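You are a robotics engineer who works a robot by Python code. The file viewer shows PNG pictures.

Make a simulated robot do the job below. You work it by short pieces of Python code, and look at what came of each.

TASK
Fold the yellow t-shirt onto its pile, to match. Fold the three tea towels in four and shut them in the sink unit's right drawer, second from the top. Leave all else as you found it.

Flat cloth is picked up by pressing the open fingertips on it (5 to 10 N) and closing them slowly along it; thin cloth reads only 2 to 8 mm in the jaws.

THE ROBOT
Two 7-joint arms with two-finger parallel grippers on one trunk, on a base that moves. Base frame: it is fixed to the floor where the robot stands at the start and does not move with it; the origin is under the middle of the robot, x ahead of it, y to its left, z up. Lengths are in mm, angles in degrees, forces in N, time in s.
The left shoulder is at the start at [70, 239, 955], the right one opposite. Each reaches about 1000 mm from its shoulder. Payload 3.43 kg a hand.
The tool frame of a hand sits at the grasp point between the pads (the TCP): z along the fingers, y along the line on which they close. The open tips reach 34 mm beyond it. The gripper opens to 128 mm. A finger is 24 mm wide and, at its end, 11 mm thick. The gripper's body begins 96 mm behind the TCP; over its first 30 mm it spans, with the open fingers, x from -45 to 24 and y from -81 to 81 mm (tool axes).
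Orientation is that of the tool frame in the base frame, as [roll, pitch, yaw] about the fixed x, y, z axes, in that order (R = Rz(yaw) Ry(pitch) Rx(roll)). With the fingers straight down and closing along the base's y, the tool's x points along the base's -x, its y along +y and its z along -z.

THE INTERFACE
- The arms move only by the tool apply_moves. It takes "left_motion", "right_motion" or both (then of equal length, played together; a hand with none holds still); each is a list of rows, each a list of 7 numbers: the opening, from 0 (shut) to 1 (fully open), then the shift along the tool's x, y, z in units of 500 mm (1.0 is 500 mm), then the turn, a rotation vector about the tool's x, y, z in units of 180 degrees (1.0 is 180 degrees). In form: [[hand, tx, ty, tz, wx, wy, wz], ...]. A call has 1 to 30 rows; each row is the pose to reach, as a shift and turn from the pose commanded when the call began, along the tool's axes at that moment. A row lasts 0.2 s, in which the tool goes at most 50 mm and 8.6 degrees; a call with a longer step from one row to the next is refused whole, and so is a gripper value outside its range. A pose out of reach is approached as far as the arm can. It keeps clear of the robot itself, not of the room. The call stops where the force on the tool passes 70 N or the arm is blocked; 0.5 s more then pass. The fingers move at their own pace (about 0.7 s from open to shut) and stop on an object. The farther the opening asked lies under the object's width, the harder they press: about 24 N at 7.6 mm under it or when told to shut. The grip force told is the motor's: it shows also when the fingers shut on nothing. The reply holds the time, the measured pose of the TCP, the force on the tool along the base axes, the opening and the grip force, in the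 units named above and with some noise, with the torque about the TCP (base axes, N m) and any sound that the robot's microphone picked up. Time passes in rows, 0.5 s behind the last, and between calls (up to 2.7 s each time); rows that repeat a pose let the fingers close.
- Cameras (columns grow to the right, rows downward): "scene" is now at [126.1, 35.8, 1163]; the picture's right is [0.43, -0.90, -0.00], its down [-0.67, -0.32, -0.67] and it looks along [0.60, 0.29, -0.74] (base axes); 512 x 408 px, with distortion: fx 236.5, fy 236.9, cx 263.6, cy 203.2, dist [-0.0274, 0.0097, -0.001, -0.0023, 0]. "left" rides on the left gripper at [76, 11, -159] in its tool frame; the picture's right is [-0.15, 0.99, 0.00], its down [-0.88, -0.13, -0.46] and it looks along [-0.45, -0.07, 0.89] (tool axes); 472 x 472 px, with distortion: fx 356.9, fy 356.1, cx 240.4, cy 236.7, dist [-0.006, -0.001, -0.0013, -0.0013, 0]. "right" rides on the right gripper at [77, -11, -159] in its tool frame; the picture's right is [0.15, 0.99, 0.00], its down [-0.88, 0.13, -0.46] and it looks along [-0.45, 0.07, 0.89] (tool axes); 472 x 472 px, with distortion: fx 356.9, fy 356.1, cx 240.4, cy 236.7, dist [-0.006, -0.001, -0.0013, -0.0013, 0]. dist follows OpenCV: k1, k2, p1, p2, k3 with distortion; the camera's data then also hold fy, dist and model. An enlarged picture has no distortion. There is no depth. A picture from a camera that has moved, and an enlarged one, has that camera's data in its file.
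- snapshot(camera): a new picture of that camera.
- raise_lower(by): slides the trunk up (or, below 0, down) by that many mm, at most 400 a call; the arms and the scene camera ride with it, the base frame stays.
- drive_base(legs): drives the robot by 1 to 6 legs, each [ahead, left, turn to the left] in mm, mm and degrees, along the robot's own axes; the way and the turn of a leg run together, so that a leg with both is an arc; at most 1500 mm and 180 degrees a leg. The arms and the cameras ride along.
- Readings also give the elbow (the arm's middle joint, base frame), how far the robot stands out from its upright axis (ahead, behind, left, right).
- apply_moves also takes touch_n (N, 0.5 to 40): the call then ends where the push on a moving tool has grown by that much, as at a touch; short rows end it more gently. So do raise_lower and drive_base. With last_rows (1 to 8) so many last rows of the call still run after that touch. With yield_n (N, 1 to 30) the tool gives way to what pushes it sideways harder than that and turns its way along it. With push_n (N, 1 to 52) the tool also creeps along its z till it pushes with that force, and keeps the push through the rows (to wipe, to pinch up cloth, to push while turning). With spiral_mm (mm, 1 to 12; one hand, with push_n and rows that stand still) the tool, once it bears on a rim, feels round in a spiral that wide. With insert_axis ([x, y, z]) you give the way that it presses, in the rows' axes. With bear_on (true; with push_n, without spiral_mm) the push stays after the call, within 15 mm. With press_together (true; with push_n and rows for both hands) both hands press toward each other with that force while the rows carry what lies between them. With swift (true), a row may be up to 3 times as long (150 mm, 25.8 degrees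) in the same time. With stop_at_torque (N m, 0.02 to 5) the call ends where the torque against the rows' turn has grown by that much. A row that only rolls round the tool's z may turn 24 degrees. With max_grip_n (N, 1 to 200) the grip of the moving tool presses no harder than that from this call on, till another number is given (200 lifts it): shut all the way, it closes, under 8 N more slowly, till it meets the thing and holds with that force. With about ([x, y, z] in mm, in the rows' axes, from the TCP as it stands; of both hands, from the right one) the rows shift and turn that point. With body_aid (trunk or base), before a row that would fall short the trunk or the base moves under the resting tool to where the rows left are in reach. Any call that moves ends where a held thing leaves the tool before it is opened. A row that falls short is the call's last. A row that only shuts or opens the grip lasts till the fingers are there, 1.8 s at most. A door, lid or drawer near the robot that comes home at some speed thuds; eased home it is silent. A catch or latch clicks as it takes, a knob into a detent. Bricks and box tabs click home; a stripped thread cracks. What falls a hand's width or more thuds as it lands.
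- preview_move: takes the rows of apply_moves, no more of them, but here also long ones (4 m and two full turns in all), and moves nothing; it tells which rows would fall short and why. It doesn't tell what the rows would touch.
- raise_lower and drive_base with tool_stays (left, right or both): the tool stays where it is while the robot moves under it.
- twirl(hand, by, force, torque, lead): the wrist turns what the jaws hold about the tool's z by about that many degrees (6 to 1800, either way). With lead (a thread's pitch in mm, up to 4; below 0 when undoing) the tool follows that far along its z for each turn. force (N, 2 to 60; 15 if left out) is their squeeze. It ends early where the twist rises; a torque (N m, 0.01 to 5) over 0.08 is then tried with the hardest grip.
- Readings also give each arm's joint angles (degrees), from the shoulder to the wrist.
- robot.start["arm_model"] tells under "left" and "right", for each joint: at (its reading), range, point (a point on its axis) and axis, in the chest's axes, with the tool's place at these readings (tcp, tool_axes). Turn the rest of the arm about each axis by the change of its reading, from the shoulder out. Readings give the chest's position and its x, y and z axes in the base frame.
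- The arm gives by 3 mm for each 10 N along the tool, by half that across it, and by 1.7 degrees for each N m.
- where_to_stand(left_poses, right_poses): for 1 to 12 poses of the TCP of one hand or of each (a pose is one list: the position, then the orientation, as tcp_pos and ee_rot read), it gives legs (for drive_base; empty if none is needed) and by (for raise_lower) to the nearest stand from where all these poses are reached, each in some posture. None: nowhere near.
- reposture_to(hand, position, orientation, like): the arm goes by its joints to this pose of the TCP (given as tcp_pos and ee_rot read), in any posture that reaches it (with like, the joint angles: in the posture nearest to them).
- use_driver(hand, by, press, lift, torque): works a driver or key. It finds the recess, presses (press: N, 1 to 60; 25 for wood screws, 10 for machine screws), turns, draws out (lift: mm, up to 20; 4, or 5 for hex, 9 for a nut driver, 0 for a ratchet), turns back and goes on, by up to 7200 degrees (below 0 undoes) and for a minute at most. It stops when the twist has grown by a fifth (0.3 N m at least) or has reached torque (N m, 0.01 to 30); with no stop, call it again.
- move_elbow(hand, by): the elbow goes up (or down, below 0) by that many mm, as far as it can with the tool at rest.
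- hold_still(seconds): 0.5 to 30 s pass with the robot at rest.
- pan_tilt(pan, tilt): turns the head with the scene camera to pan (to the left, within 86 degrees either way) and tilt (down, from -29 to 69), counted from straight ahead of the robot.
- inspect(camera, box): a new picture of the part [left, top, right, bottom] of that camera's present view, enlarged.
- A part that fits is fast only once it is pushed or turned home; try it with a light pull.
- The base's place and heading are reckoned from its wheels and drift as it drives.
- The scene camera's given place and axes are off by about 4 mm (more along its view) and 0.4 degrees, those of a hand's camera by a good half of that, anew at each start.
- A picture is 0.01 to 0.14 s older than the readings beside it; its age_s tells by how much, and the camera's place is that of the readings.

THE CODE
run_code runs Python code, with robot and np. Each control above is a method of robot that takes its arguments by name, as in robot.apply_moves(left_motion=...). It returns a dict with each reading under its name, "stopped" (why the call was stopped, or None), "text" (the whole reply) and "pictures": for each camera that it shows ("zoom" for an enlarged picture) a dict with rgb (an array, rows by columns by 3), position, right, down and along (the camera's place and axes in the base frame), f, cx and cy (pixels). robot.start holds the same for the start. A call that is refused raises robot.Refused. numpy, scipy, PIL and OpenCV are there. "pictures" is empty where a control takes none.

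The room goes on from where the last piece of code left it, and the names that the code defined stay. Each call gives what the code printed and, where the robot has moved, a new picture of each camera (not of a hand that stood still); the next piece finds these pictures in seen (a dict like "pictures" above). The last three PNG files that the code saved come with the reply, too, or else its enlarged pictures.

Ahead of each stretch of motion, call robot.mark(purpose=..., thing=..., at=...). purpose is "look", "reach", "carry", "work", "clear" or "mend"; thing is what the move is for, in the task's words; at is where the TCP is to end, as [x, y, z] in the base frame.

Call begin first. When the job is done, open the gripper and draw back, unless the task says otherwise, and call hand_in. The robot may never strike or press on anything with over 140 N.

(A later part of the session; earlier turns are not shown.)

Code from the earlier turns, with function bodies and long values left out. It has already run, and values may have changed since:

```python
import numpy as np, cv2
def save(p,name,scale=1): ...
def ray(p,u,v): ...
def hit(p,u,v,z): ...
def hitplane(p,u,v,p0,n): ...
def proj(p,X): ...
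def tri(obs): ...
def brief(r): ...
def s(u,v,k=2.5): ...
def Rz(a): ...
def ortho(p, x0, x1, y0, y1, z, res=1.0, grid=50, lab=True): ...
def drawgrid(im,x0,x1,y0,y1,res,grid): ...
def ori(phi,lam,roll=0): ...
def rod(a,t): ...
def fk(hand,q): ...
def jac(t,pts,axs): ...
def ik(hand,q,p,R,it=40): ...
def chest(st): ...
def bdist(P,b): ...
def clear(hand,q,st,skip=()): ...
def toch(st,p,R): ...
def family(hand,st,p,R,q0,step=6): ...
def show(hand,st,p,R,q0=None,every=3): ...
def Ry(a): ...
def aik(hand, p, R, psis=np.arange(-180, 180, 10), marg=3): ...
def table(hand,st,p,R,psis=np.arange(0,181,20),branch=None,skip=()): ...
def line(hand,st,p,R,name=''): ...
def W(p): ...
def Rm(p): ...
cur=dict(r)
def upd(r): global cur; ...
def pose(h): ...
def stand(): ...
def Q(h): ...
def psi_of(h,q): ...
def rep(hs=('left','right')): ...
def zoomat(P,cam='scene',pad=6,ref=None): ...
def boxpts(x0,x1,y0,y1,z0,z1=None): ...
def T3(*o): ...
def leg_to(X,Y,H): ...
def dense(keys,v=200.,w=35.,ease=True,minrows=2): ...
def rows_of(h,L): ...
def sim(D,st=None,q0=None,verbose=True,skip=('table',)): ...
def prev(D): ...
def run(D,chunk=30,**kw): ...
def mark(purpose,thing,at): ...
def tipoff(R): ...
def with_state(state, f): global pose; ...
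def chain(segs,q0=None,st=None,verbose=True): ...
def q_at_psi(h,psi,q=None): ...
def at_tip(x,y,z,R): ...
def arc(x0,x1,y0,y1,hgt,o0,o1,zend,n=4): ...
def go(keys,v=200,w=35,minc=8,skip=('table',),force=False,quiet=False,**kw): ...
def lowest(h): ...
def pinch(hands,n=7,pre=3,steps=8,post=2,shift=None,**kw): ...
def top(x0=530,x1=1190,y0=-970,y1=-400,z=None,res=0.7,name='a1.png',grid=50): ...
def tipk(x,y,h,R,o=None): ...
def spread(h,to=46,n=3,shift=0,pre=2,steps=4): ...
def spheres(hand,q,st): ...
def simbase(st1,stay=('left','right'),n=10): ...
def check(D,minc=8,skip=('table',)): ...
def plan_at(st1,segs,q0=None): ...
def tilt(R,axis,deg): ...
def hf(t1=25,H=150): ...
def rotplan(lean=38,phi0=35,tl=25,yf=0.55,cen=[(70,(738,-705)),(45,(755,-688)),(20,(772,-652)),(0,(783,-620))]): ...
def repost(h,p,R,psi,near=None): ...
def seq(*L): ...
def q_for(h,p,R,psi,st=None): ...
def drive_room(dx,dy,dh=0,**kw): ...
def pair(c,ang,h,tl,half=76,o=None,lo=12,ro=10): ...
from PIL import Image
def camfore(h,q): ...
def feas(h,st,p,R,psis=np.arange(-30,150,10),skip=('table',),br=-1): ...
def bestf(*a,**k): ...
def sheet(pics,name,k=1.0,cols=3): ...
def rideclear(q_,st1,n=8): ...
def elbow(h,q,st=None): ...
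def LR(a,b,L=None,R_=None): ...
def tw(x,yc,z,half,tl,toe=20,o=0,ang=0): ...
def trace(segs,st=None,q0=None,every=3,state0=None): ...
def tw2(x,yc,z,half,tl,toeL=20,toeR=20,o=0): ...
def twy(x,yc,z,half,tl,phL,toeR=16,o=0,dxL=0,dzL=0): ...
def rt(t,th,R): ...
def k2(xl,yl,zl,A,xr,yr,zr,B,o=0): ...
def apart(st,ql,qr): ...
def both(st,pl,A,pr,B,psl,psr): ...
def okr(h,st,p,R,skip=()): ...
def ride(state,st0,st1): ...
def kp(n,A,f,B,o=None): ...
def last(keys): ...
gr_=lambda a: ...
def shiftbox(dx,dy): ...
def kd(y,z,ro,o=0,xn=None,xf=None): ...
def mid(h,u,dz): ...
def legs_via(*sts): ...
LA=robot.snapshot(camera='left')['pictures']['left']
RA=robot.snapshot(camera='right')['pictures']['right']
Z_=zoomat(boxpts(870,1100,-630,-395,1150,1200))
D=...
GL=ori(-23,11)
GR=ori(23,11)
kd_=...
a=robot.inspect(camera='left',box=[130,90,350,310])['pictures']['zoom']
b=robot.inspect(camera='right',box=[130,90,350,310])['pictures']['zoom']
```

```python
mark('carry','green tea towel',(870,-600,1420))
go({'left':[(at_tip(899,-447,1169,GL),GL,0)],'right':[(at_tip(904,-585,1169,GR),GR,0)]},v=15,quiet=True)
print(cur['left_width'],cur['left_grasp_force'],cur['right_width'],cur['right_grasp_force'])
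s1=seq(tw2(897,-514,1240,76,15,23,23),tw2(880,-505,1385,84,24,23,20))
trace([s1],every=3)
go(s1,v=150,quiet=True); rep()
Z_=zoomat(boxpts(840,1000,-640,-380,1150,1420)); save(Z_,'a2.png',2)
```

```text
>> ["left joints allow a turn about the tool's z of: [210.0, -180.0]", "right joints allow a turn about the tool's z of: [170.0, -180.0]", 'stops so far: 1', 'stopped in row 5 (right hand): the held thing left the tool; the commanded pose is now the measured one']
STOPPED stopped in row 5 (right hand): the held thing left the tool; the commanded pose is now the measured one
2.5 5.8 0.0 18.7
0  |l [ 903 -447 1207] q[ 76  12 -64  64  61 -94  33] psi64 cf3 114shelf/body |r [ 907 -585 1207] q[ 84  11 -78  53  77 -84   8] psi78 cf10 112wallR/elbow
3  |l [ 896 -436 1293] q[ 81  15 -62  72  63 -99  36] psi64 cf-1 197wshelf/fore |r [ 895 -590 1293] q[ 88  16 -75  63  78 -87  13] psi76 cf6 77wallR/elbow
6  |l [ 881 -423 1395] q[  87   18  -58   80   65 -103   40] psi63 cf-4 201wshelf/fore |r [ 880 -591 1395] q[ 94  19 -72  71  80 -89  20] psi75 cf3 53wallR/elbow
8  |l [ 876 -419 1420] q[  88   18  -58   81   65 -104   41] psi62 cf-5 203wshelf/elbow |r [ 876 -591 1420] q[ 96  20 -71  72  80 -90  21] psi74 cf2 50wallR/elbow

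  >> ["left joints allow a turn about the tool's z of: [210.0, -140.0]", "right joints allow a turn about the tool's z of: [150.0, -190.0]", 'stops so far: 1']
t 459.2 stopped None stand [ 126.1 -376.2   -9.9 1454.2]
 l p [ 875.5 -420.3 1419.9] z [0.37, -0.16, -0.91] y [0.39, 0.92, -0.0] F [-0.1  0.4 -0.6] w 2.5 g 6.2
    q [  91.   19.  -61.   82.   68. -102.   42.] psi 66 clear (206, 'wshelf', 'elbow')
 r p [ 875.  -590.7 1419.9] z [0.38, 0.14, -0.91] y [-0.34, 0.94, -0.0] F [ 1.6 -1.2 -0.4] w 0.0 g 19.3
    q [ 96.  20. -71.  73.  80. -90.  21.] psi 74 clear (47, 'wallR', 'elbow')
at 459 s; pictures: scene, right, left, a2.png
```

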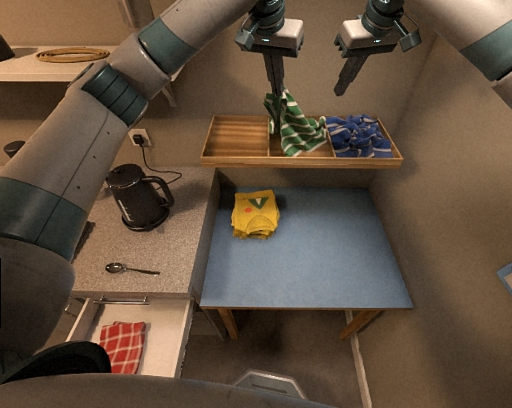

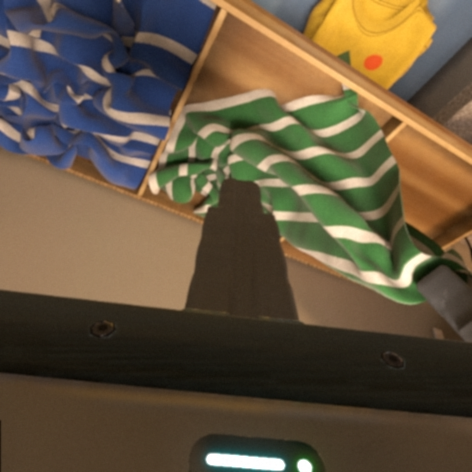

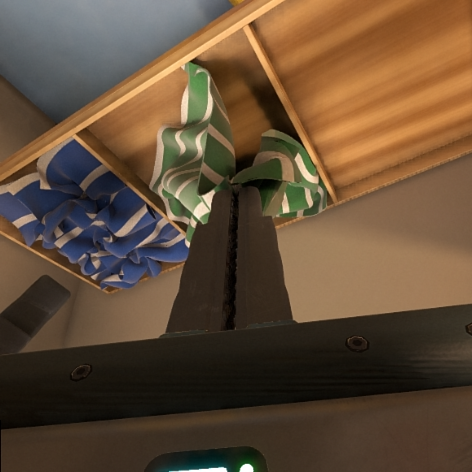

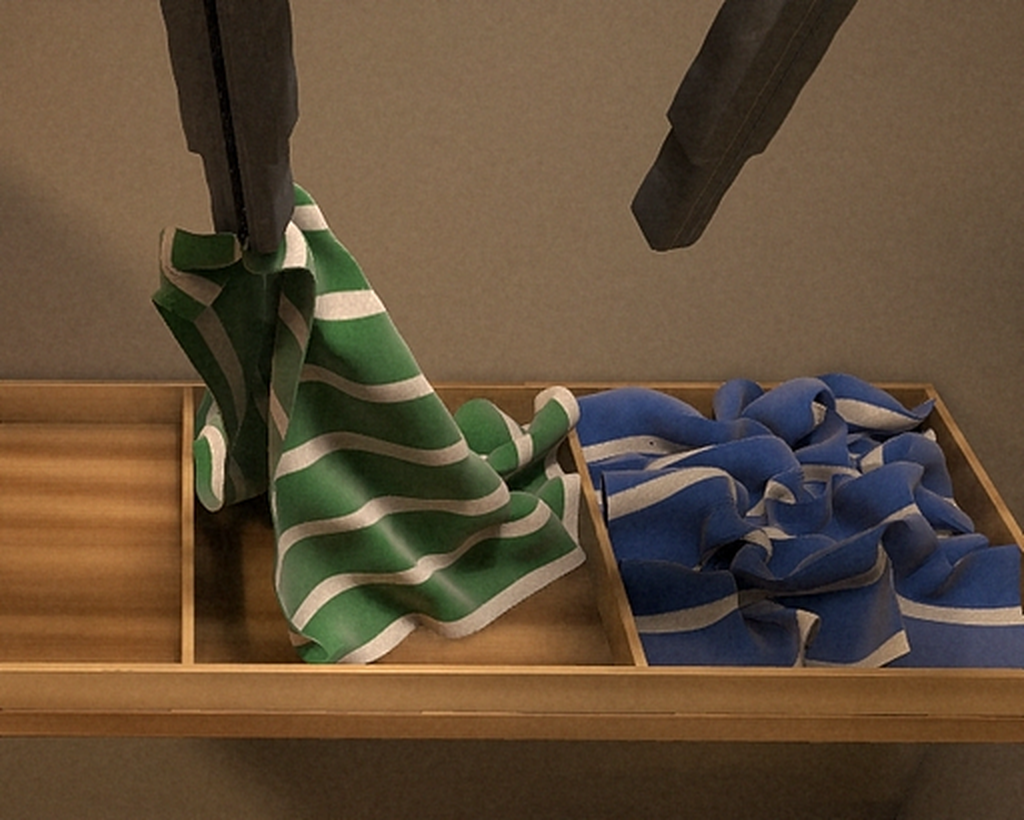

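```python
a=robot.inspect(camera='left',box=[130,40,280,190])['pictures']['zoom']; b=robot.inspect(camera='right',box=[250,50,410,210])['pictures']['zoom']
Image.fromarray(np.hstack([a['rgb'],b['rgb']])).resize((1888,944),Image.LANCZOS).save('hands.png'); ZL,ZR=a,b
Z_=zoomat(boxpts(880,980,-570,-440,1150,1220),pad=2); save(Z_,'a2.png',2)
RA=robot.snapshot(camera='right')['pictures']['right']
Image.fromarray(gr_(ortho(RA,860,1060,-640,-390,1163,0.28,20))).save('a3.png')
```

```text
at 459 s; pictures: hands.png, a2.png, a3.png
```

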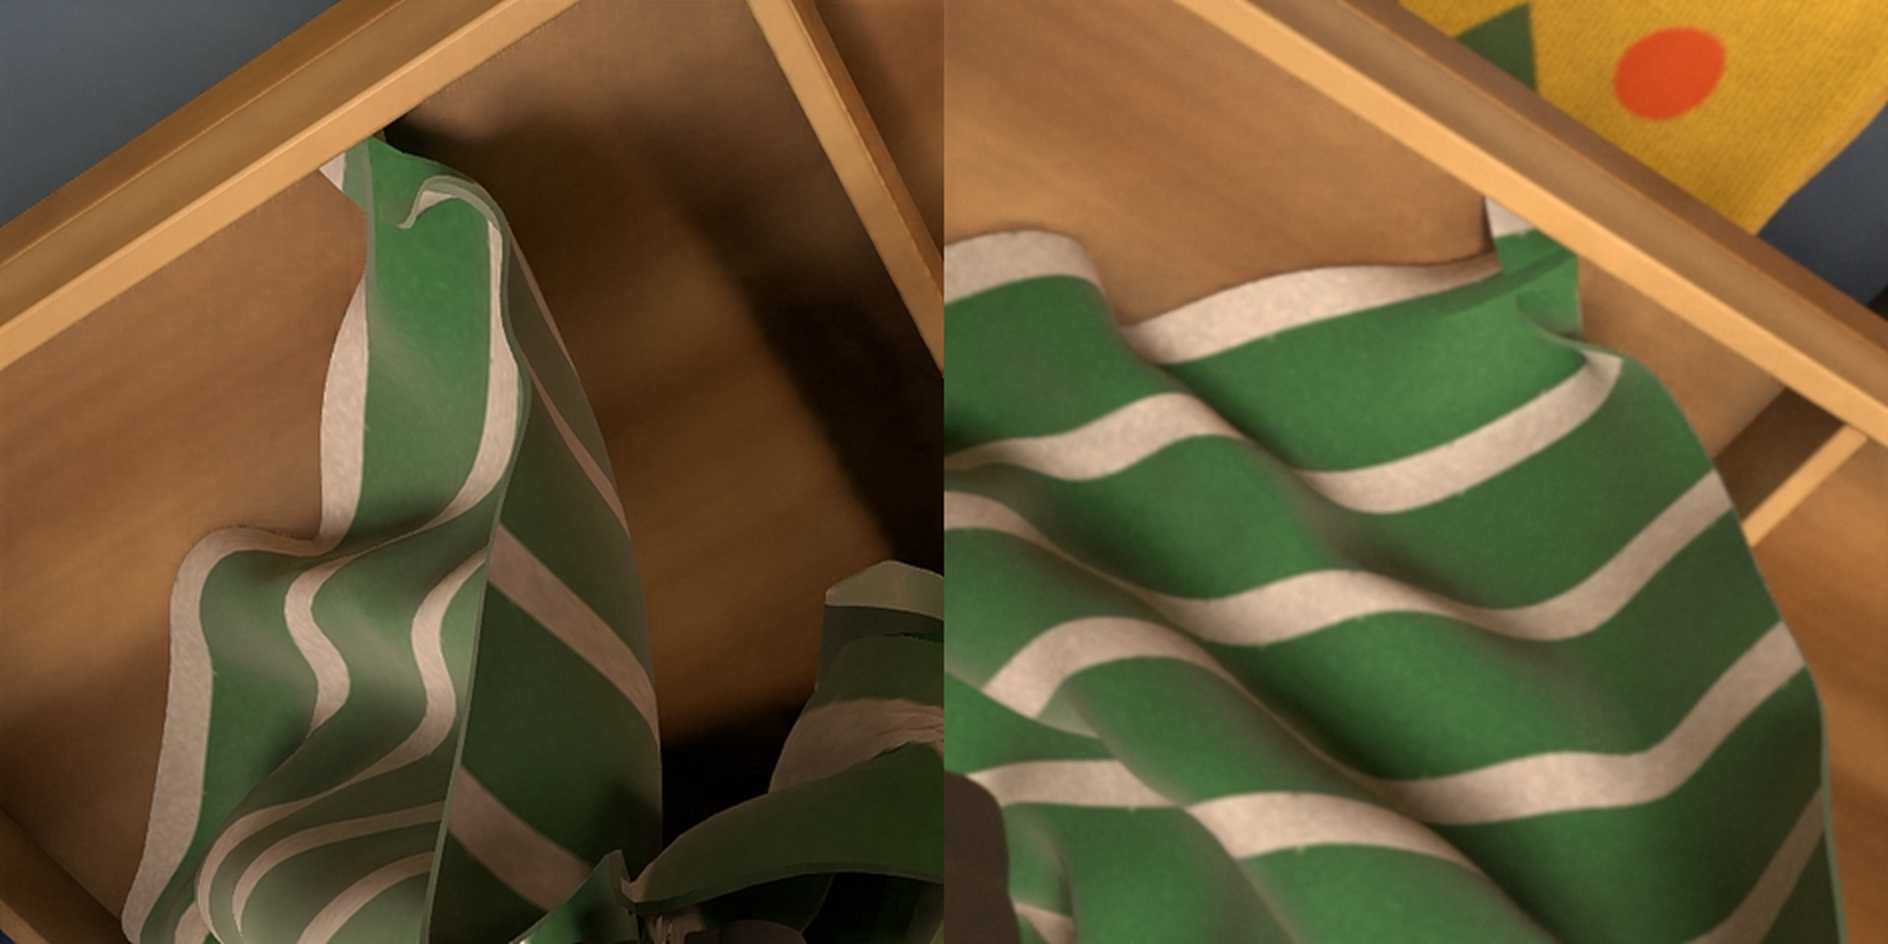

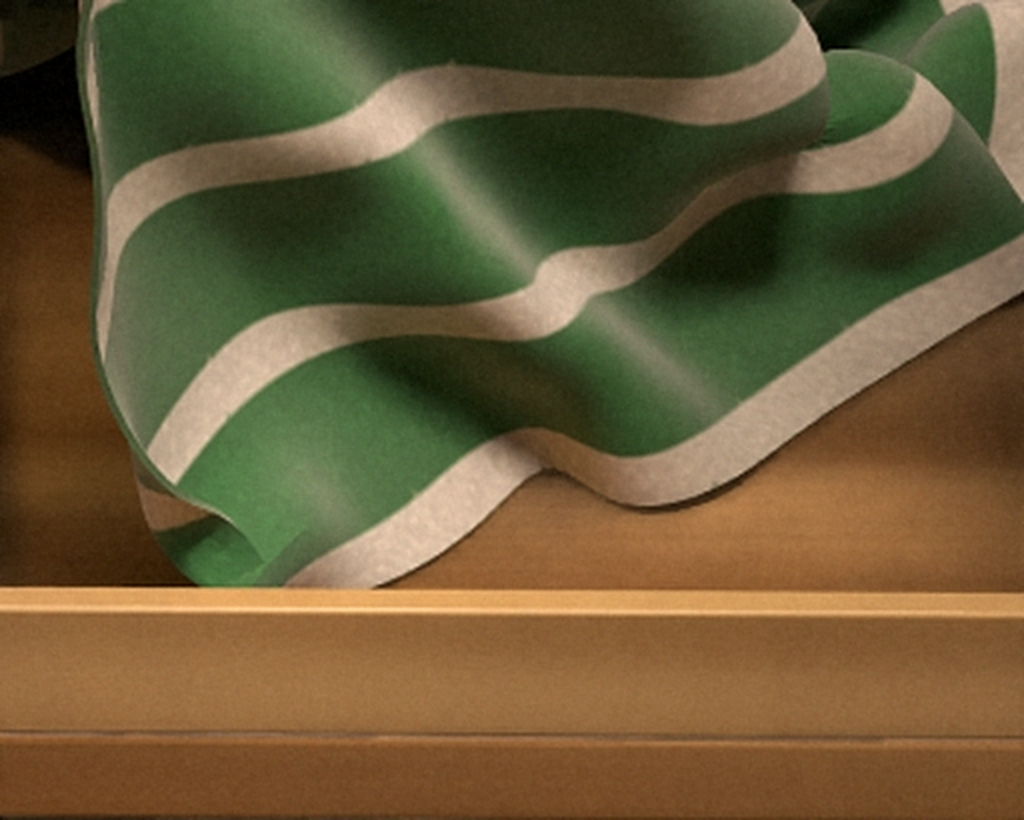

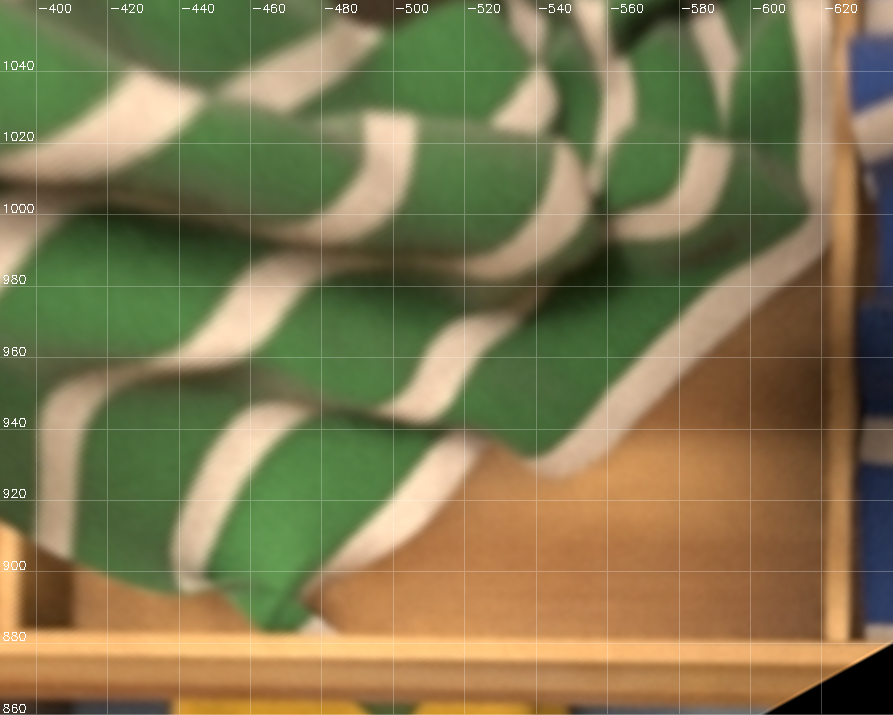

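```python
GL2=ori(-23,18); GR2=ori(10,12)
km={'left':[(at_tip(912,-372,1345,GL2),GL2,0),(at_tip(945,-298,1235,GL2),GL2,0)],'right':[(at_tip(890,-560,1330,ori(15,18)),ori(15,18),20),(at_tip(905,-505,1250,GR2),GR2,40)]}
mark('mend','green tea towel',km['right'][-1][0]); go(km,v=120)
LA=robot.snapshot(camera='left')['pictures']['left']; RA=robot.snapshot(camera='right')['pictures']['right']
Z_=zoomat(boxpts(880,1020,-570,-330,1150,1230),pad=2); save(Z_,'a2.png',2)
Image.fromarray(gr_(ortho(RA,860,1000,-600,-370,1162,0.25,20))).save('a3.png')
Image.fromarray(np.hstack([LA['rgb'],RA['rgb']])).resize((1888,944),Image.LANCZOS).save('hands.png')
```

```text
left rows 12 err 0.1 clear (110, 'wshelf', 'body', 11) table (548, 11) psi 66..67 end 67 lim 14 q [ 80.  29. -63.  73.  67. -91.  25.]
right rows 12 err 0.1 clear (52, 'wallR', 'elbow', 0) table (595, 11) psi 75..78 end 78 lim 24 q [ 90.   3. -77.  51.  77. -89.  27.]
 arms apart (51, 0)
  >> ["left joints allow a turn about the tool's z of: [200.0, -170.0]", "right joints allow a turn about the tool's z of: [150.0, -190.0]", 'stops so far: 1']
t 463.1 stopped None stand [ 126.5 -375.    -9.9 1454.5]
 l p [ 943.7 -297.8 1271.3] z [0.28, -0.12, -0.95] y [0.39, 0.92, -0.0] F [0.2 0.2 0.4] w 2.5 g 6.1
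    q [ 80.  29. -63.  74.  67. -92.  26.] psi 67 clear (112, 'wshelf', 'body')
 r p [ 908.7 -504.9 1285.6] z [0.21, 0.04, -0.98] y [-0.17, 0.98, 0.01] F [ 2.  -0.9  0.7] w 39.9 g 0.1
    q [ 90.   4. -77.  52.  77. -89.  27.] psi 78 clear (167, 'wallR', 'elbow')
at 463 s; pictures: scene, right, left, a2.png, a3.png, hands.png
```

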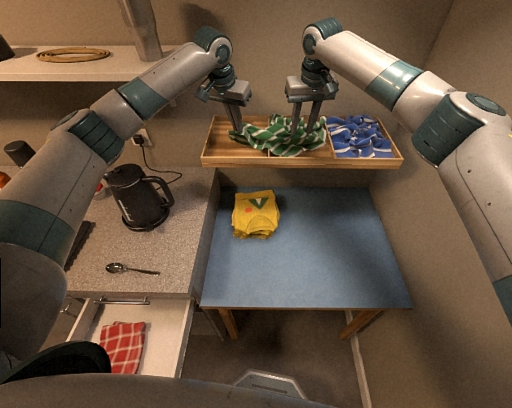

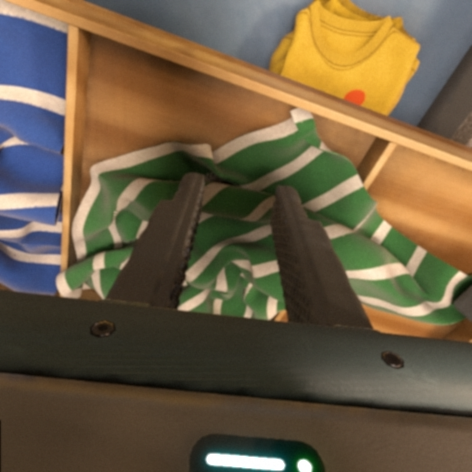

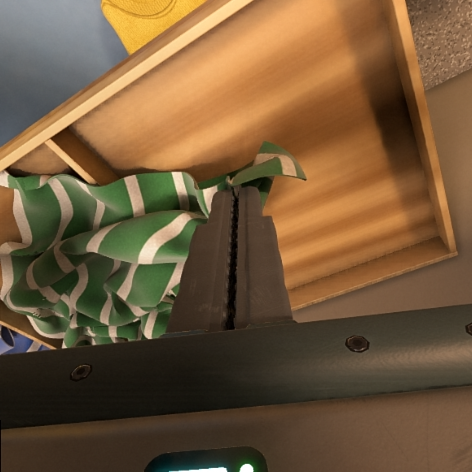

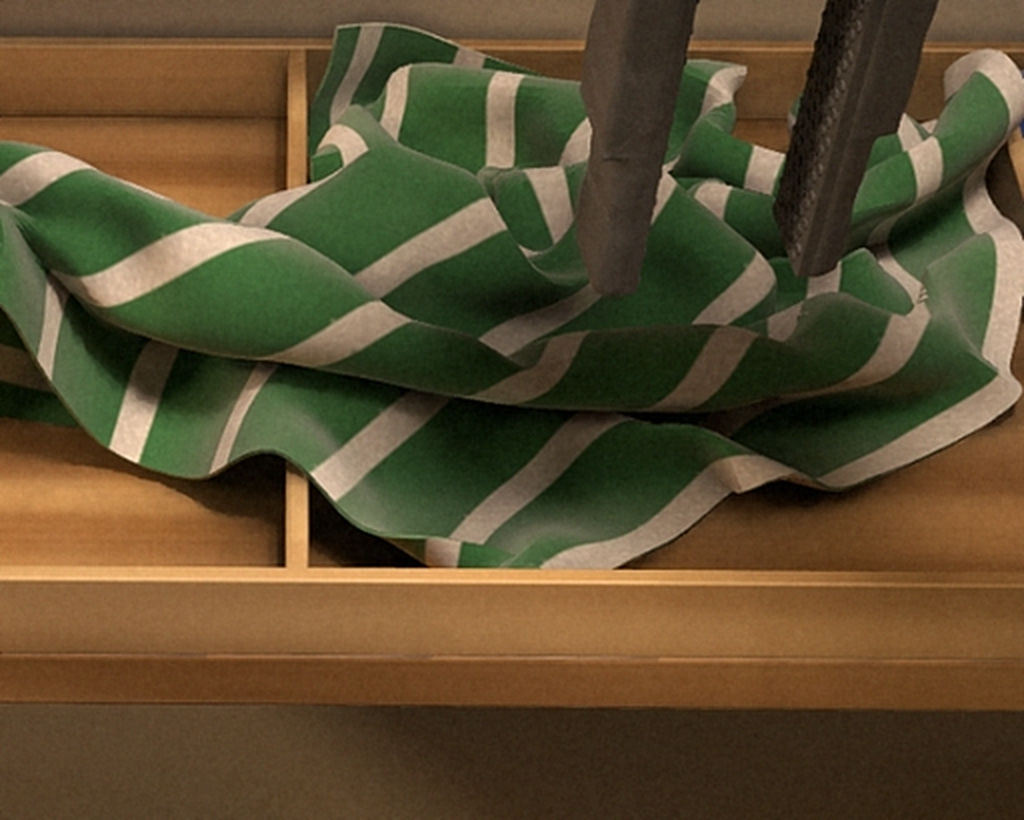

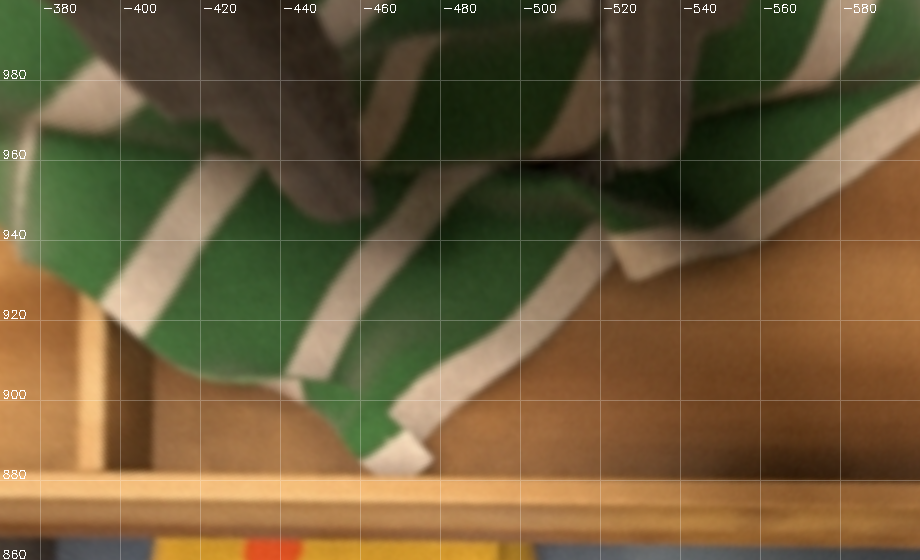

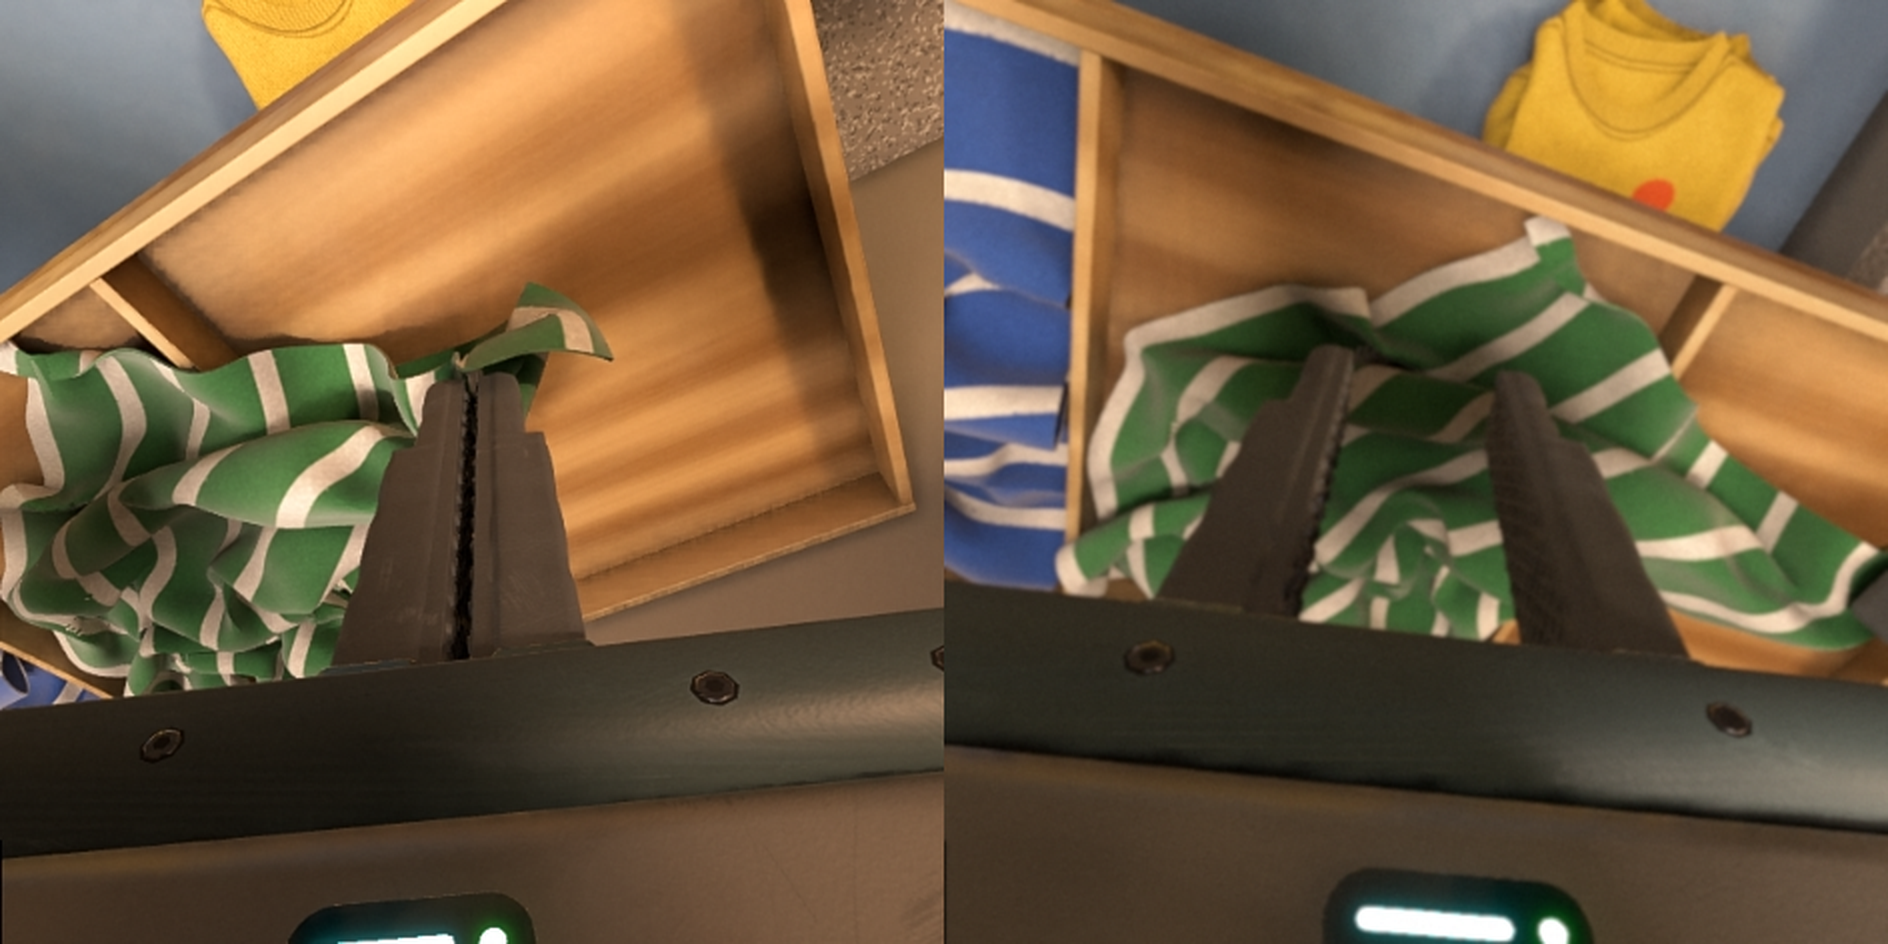

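```python
GR2=ori(-37,10)
km={'right':[(at_tip(913,-462,1200,GR2),GR2,38),(at_tip(914,-459,1167,GR2),GR2,38)]}
D=dense(km); print(robot.preview_move(right_motion=rows_of('right',D['right']))['text'][:200])
go(km,v=90)
r=pinch(('right',),n=6,pre=3,steps=3,post=0)
b=robot.inspect(camera='right',box=[130,90,350,310])['pictures']['zoom']; save(b,'a1.png',2)
```

```text
every row is in reach
right rows 12 err 4.7 clear (111, 'shelf', 'body', 11) table (512, 11) psi 78..90 end 89 lim 14 q [ 88.  -9. -90.  34.  79. -85.  70.]
 arms apart (22, 11)
  >> ["right joints allow a turn about the tool's z of: [100.0, -240.0]", 'stops so far: 1']
t 467.4 stopped None stand [ 126.5 -374.5   -9.9 1454.5]
 r p [ 916.5 -461.6 1202.5] z [0.14, -0.11, -0.98] y [0.6, 0.8, -0.0] F [ 1.7 -1.3 -0.4] w 38.0 g 0.1
    q [ 86. -10. -78.  33.  67. -89.  69.] psi 77 clear (119, 'shelf', 'body')
['stops so far: 1']
t 470.2 stopped None stand [ 125.7 -373.5   -9.9 1454.5]
 r p [ 917.9 -462.4 1197.1] z [0.14, -0.11, -0.98] y [0.6, 0.8, -0.01] F [ 1.5 -0.4  7.6] w 2.1 g 23.5
    q [ 85. -11. -78.  30.  67. -89.  68.] psi 76 clear (113, 'shelf', 'body')
[array([ 914.7, -460.2, 1161.9])]
at 470 s; pictures: scene, right, a1.png
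```

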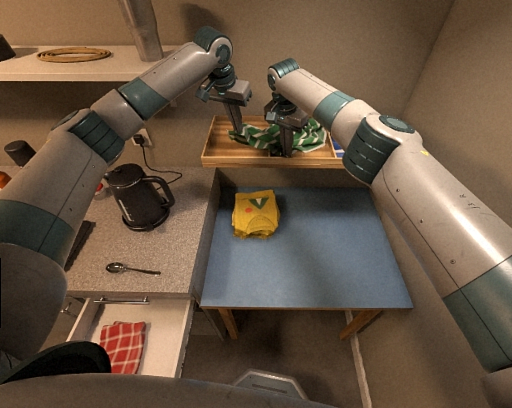

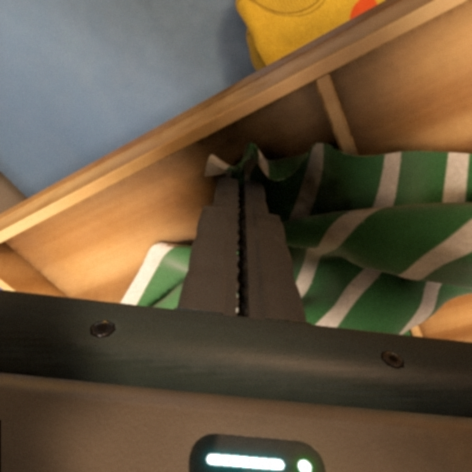

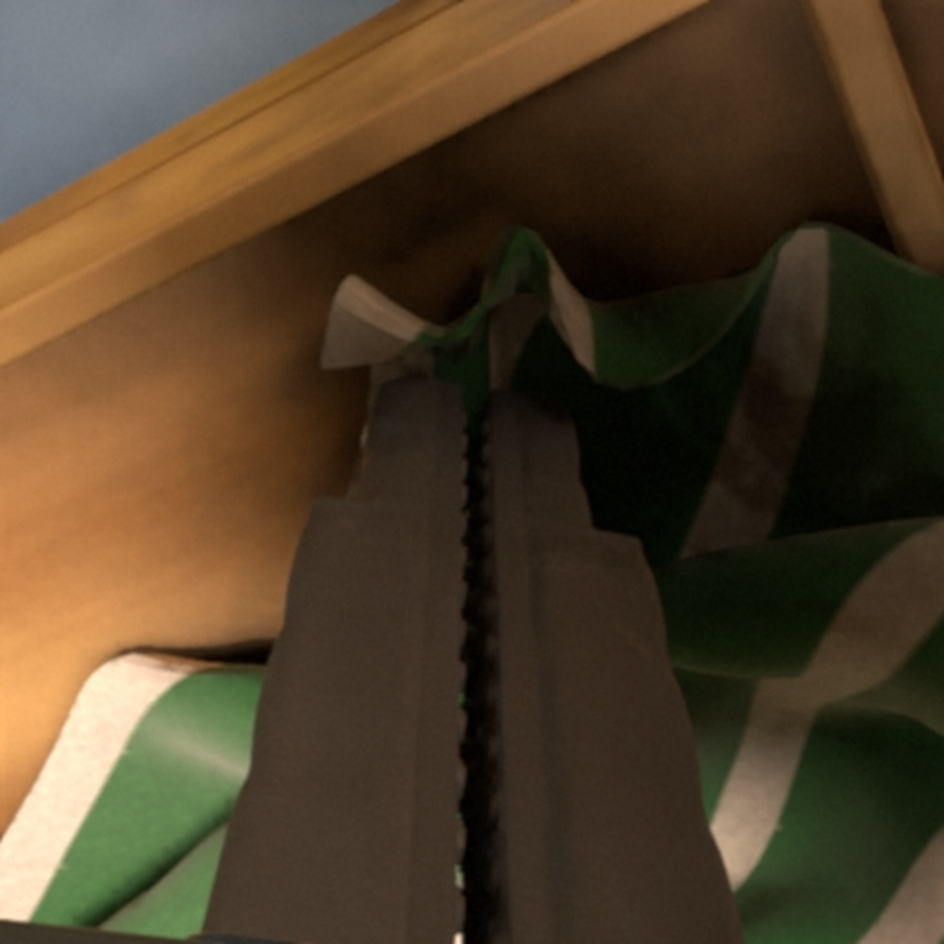

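```python
def gos(*a,**k):
    r=go(*a,**k)
    if r['stopped']: rep(); raise RuntimeError('stopped: '+str(r['stopped']))
    return r
def k2o(pl,A,pr,B,o=0): return {'left':(at_tip(*pl,A),A,o),'right':(at_tip(*pr,B),B,o)}
s1=seq(k2o((932,-300,1245),ori(-23,19),(908,-464,1215),ori(-28,13)),k2o((895,-325,1320),ori(-25,23),(890,-492,1315),ori(-5,21)),k2o((872,-345,1390),ori(-27,26),(872,-517,1390),ori(10,26)))
trace([s1],every=3)
mark('carry','green tea towel',s1['right'][-1][0]); gos(s1,v=130,quiet=True); rep()
Z_=zoomat(boxpts(840,1000,-600,-280,1150,1420)); save(Z_,'a2.png',2)
```

```text
0  |l [ 942 -297 1272] q[ 80  29 -63  74  67 -92  26] psi67 cf3 109wshelf/body |r [ 917 -462 1204] q[ 88 -10 -90  32  79 -85  68] psi89 cf27 113shelf/body
3  |l [ 917 -305 1299] q[ 80  30 -62  81  67 -94  31] psi67 cf2 123wshelf/body |r [ 902 -471 1287] q[ 95  -1 -89  53  79 -87  64] psi91 cf24 193shelf/body
6  |l [ 884 -328 1372] q[ 85  30 -60  88  69 -98  35] psi65 cf-2 160wshelf/body |r [ 882 -498 1370] q[100  10 -86  70  80 -85  51] psi90 cf20 127wallR/elbow
9  |l [ 867 -342 1425] q[  89   29  -58   90   71 -101   37] psi64 cf-5 196wshelf/body |r [ 866 -518 1425] q[103  15 -83  76  82 -84  41] psi88 cf16 87wallR/elbow

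  >> ["left joints allow a turn about the tool's z of: [210.0, -140.0]", "right joints allow a turn about the tool's z of: [140.0, -210.0]", 'stops so far: 1']
t 473.9 stopped None stand [ 126.  -375.2   -9.9 1454.8]
 l p [ 866.8 -343.8 1425.1] z [0.39, -0.2, -0.9] y [0.46, 0.89, 0.0] F [-0.1  0.2 -0.3] w 2.5 g 5.6
    q [  89.   29.  -58.   91.   71. -102.   37.] psi 64 clear (203, 'wshelf', 'body')
 r p [ 865.6 -517.8 1422. ] z [0.43, 0.07, -0.9] y [-0.17, 0.99, -0.0] F [ 1.3 -1.2  0.1] w 1.9 g 23.5
    q [ 96.  14. -71.  77.  74. -92.  41.] psi 76 clear (91, 'wallR', 'elbow')
at 474 s; pictures: scene, right, left, a2.png
```

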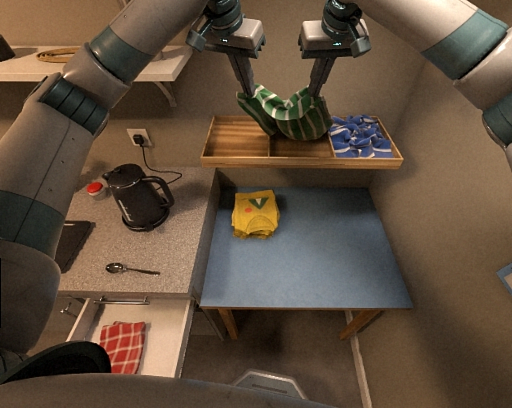

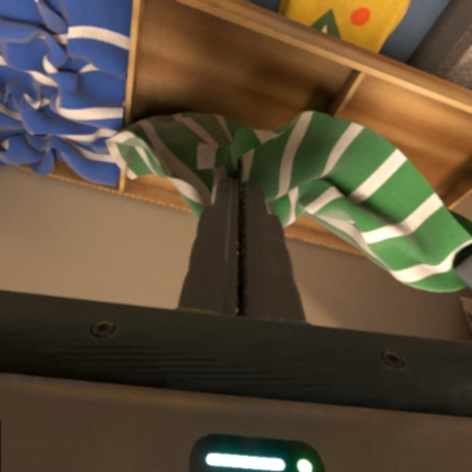

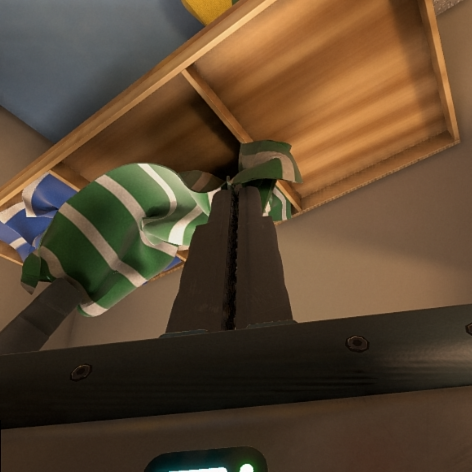

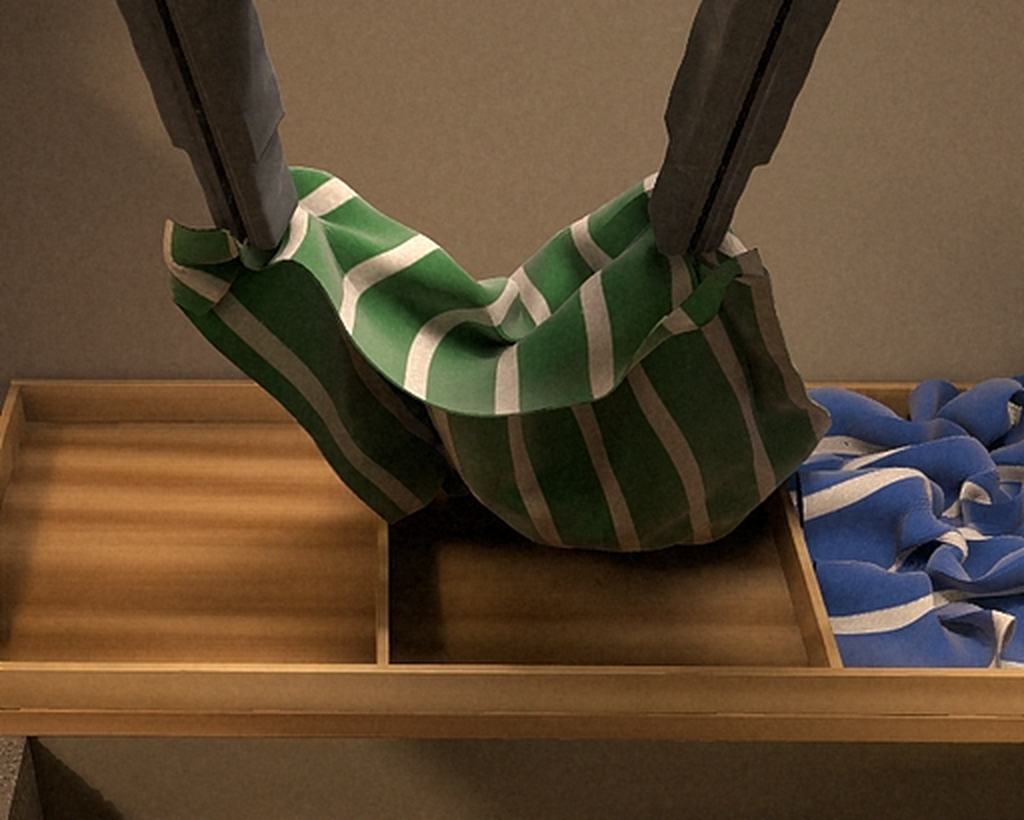

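```python
mark('carry','green tea towel',(440,-490,1200))
stB=(-100,-228,-10,1455)
q1={h:Q(h) for h in ('left','right')}; stt=ride({h:(*pose(h),0) for h in q1},stand(),stB); print({h:v[0].round() for h,v in stt.items()})
HW=100
s2=seq(tw2(540,-335,1385,96,18,27,10),tw2(445,-375,1330,HW,10,28,10))
s3=seq(tw2(432,-385,1200,HW,9,28,10),tw2(440,-385,1050,HW,9,28,10))
trace([s2,s3],stB,q1,every=4,state0=stt)
r=upd(robot.drive_base(legs=legs_via((stB[0]-8,stB[1],stB[2])))); rep()
if not r['stopped']:
    gos(s2,v=130,quiet=True); rep()
Z_=zoomat(boxpts(380,520,-560,-200,860,1350)); save(Z_,'a2.png',2)
```

```text
{'left': array([ 641., -198., 1425.]), 'right': array([ 639., -372., 1422.])}
0  |l [ 635 -200 1425] q[  88   29  -58   91   71 -102   37] psi64 cf-6 315wshelf/body |r [ 634 -375 1422] q[ 96  14 -71  77  74 -93  40] psi76 cf7 235wallR/elbow
4  |l [ 523 -245 1417] q[  93   26  -65  102   84 -107   56] psi72 cf3 396kettle/elbow |r [ 523 -440 1418] q[  95   26  -68   96   84 -103   48] psi74 cf-1 155wallR/elbow
8  |l [ 448 -277 1365] q[  90   22  -67  110   89 -108   68] psi74 cf12 375kettle/elbow |r [ 449 -474 1365] q[  91   34  -68  109   90 -105   53] psi74 cf1 107wallR/elbow

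0  |l [ 447 -278 1358] q[  90   22  -68  110   88 -107   68] psi74 cf12 372kettle/elbow |r [ 448 -475 1358] q[  90   35  -68  109   89 -105   53] psi74 cf1 106wallR/elbow
4  |l [ 436 -287 1226] q[  78   23  -75  114   76 -100   70] psi75 cf19 326kettle/elbow |r [ 437 -484 1226] q[ 78  38 -74 114  78 -97  53] psi77 cf11 83casing/elbow
8  |l [ 443 -287 1092] q[ 68  23 -83 110  62 -91  66] psi77 cf24 297counter/body |r [ 444 -484 1092] q[ 67  38 -80 109  65 -86  50] psi80 cf19 84casing/elbow
9  |l [ 444 -287 1085] q[ 67  23 -83 109  62 -91  65] psi77 cf24 290counter/body |r [ 444 -484 1085] q[ 67  37 -80 109  64 -86  50] psi80 cf19 85casing/elbow

t 477.2 stopped None stand [-101.8 -229.9   -9.7 1454.8]
 l p [ 638.7 -196.3 1423.9] z [0.39, -0.19, -0.9] y [0.45, 0.89, 0.0] F [-0.7 -0.4 -0.2] w 2.5 g 6.5
    q [  89.   29.  -58.   91.   71. -102.   37.] psi 64 clear (318, 'wshelf', 'body')
 r p [ 638.  -370.  1420.8] z [0.43, 0.07, -0.9] y [-0.17, 0.99, 0.0] F [ 1.  -0.8 -0.4] w 1.9 g 24.8
    q [ 96.  14. -71.  77.  73. -92.  41.] psi 76 clear (237, 'wallR', 'elbow')
  >> ["left joints allow a turn about the tool's z of: [230.0, -100.0]", "right joints allow a turn about the tool's z of: [120.0, -220.0]", 'stops so far: 1']
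t 481.3 stopped None stand [-104.1 -230.4   -9.7 1454.7]
 l p [ 447.5 -275.9 1365.4] z [0.16, -0.08, -0.98] y [0.47, 0.88, 0.0] F [0.2 0.4 0.5] w 2.5 g 6.2
    q [ 99.  24. -78. 110.  93. -98.  68.] psi 85 clear (423, 'kettle', 'elbow')
 r p [ 448.1 -474.2 1365.3] z [0.17, 0.03, -0.98] y [-0.17, 0.99, -0.0] F [0.9 0.  0.5] w 1.9 g 23.8
    q [ 97.  36. -76. 109.  93. -99.  54.] psi 81 clear (98, 'casing', 'elbow')
at 481 s; pictures: scene, right, left, a2.png
```

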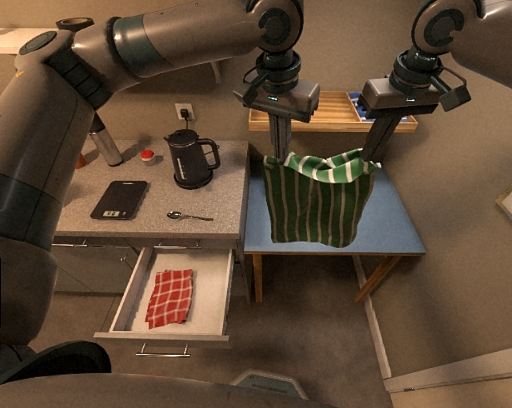

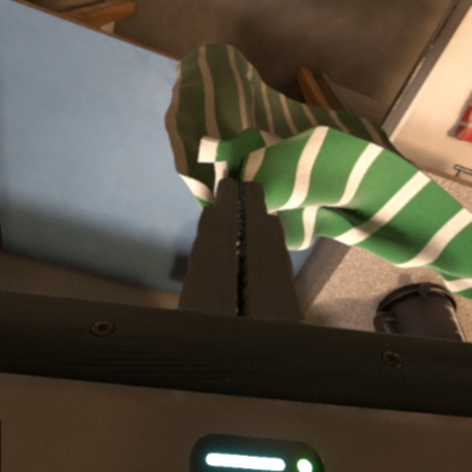

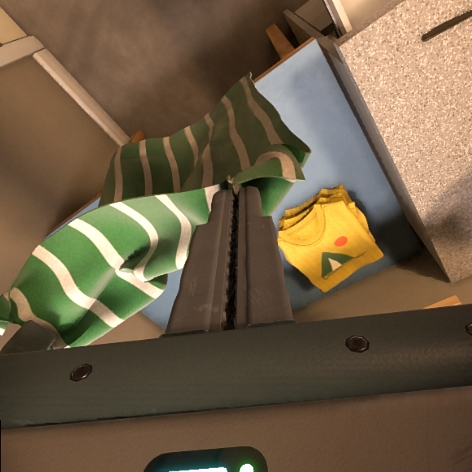

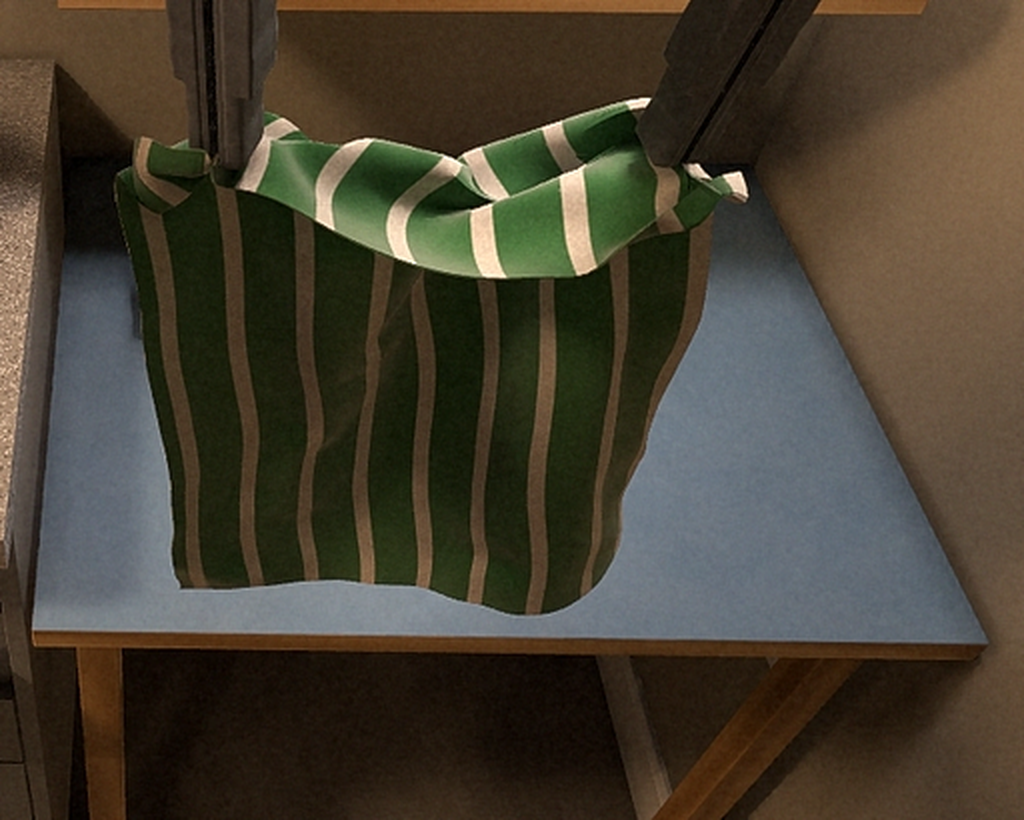

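```python
HW=108
s3=seq(tw2(432,-385,1240,HW,9,28,-15))
gos(s3,v=90,quiet=True); rep()
r=robot.hold_still(seconds=0.5) if False else None
Z_=zoomat(boxpts(380,520,-570,-200,780,1260)); save(Z_,'a2.png',2)
LA=robot.snapshot(camera='left')['pictures']['left']; RA=robot.snapshot(camera='right')['pictures']['right']
Image.fromarray(np.hstack([LA['rgb'],RA['rgb']])).resize((1888,944),Image.LANCZOS).save('hands.png')
```

```text
>> ["left joints allow a turn about the tool's z of: [240.0, -100.0]", "right joints allow a turn about the tool's z of: [90.0, -250.0]", 'stops so far: 1']
t 485.0 stopped None stand [-104.3 -230.8   -9.7 1456.5]
 l p [ 435.9 -279.  1274.9] z [0.14, -0.08, -0.99] y [0.47, 0.88, -0.01] F [-0.1  0.1  0.4] w 2.5 g 6.3
    q [ 91.  25. -82. 114.  85. -94.  71.] psi 85 clear (380, 'kettle', 'elbow')
 r p [ 436.4 -494.4 1275.2] z [0.15, -0.04, -0.99] y [0.26, 0.97, -0.0] F [ 0.8 -1.   0.8] w 1.9 g 24.1
    q [ 90.  38. -81. 114.  84. -96.  80.] psi 84 clear (81, 'casing', 'elbow')
at 486 s; pictures: scene, right, left, a2.png, hands.png
```

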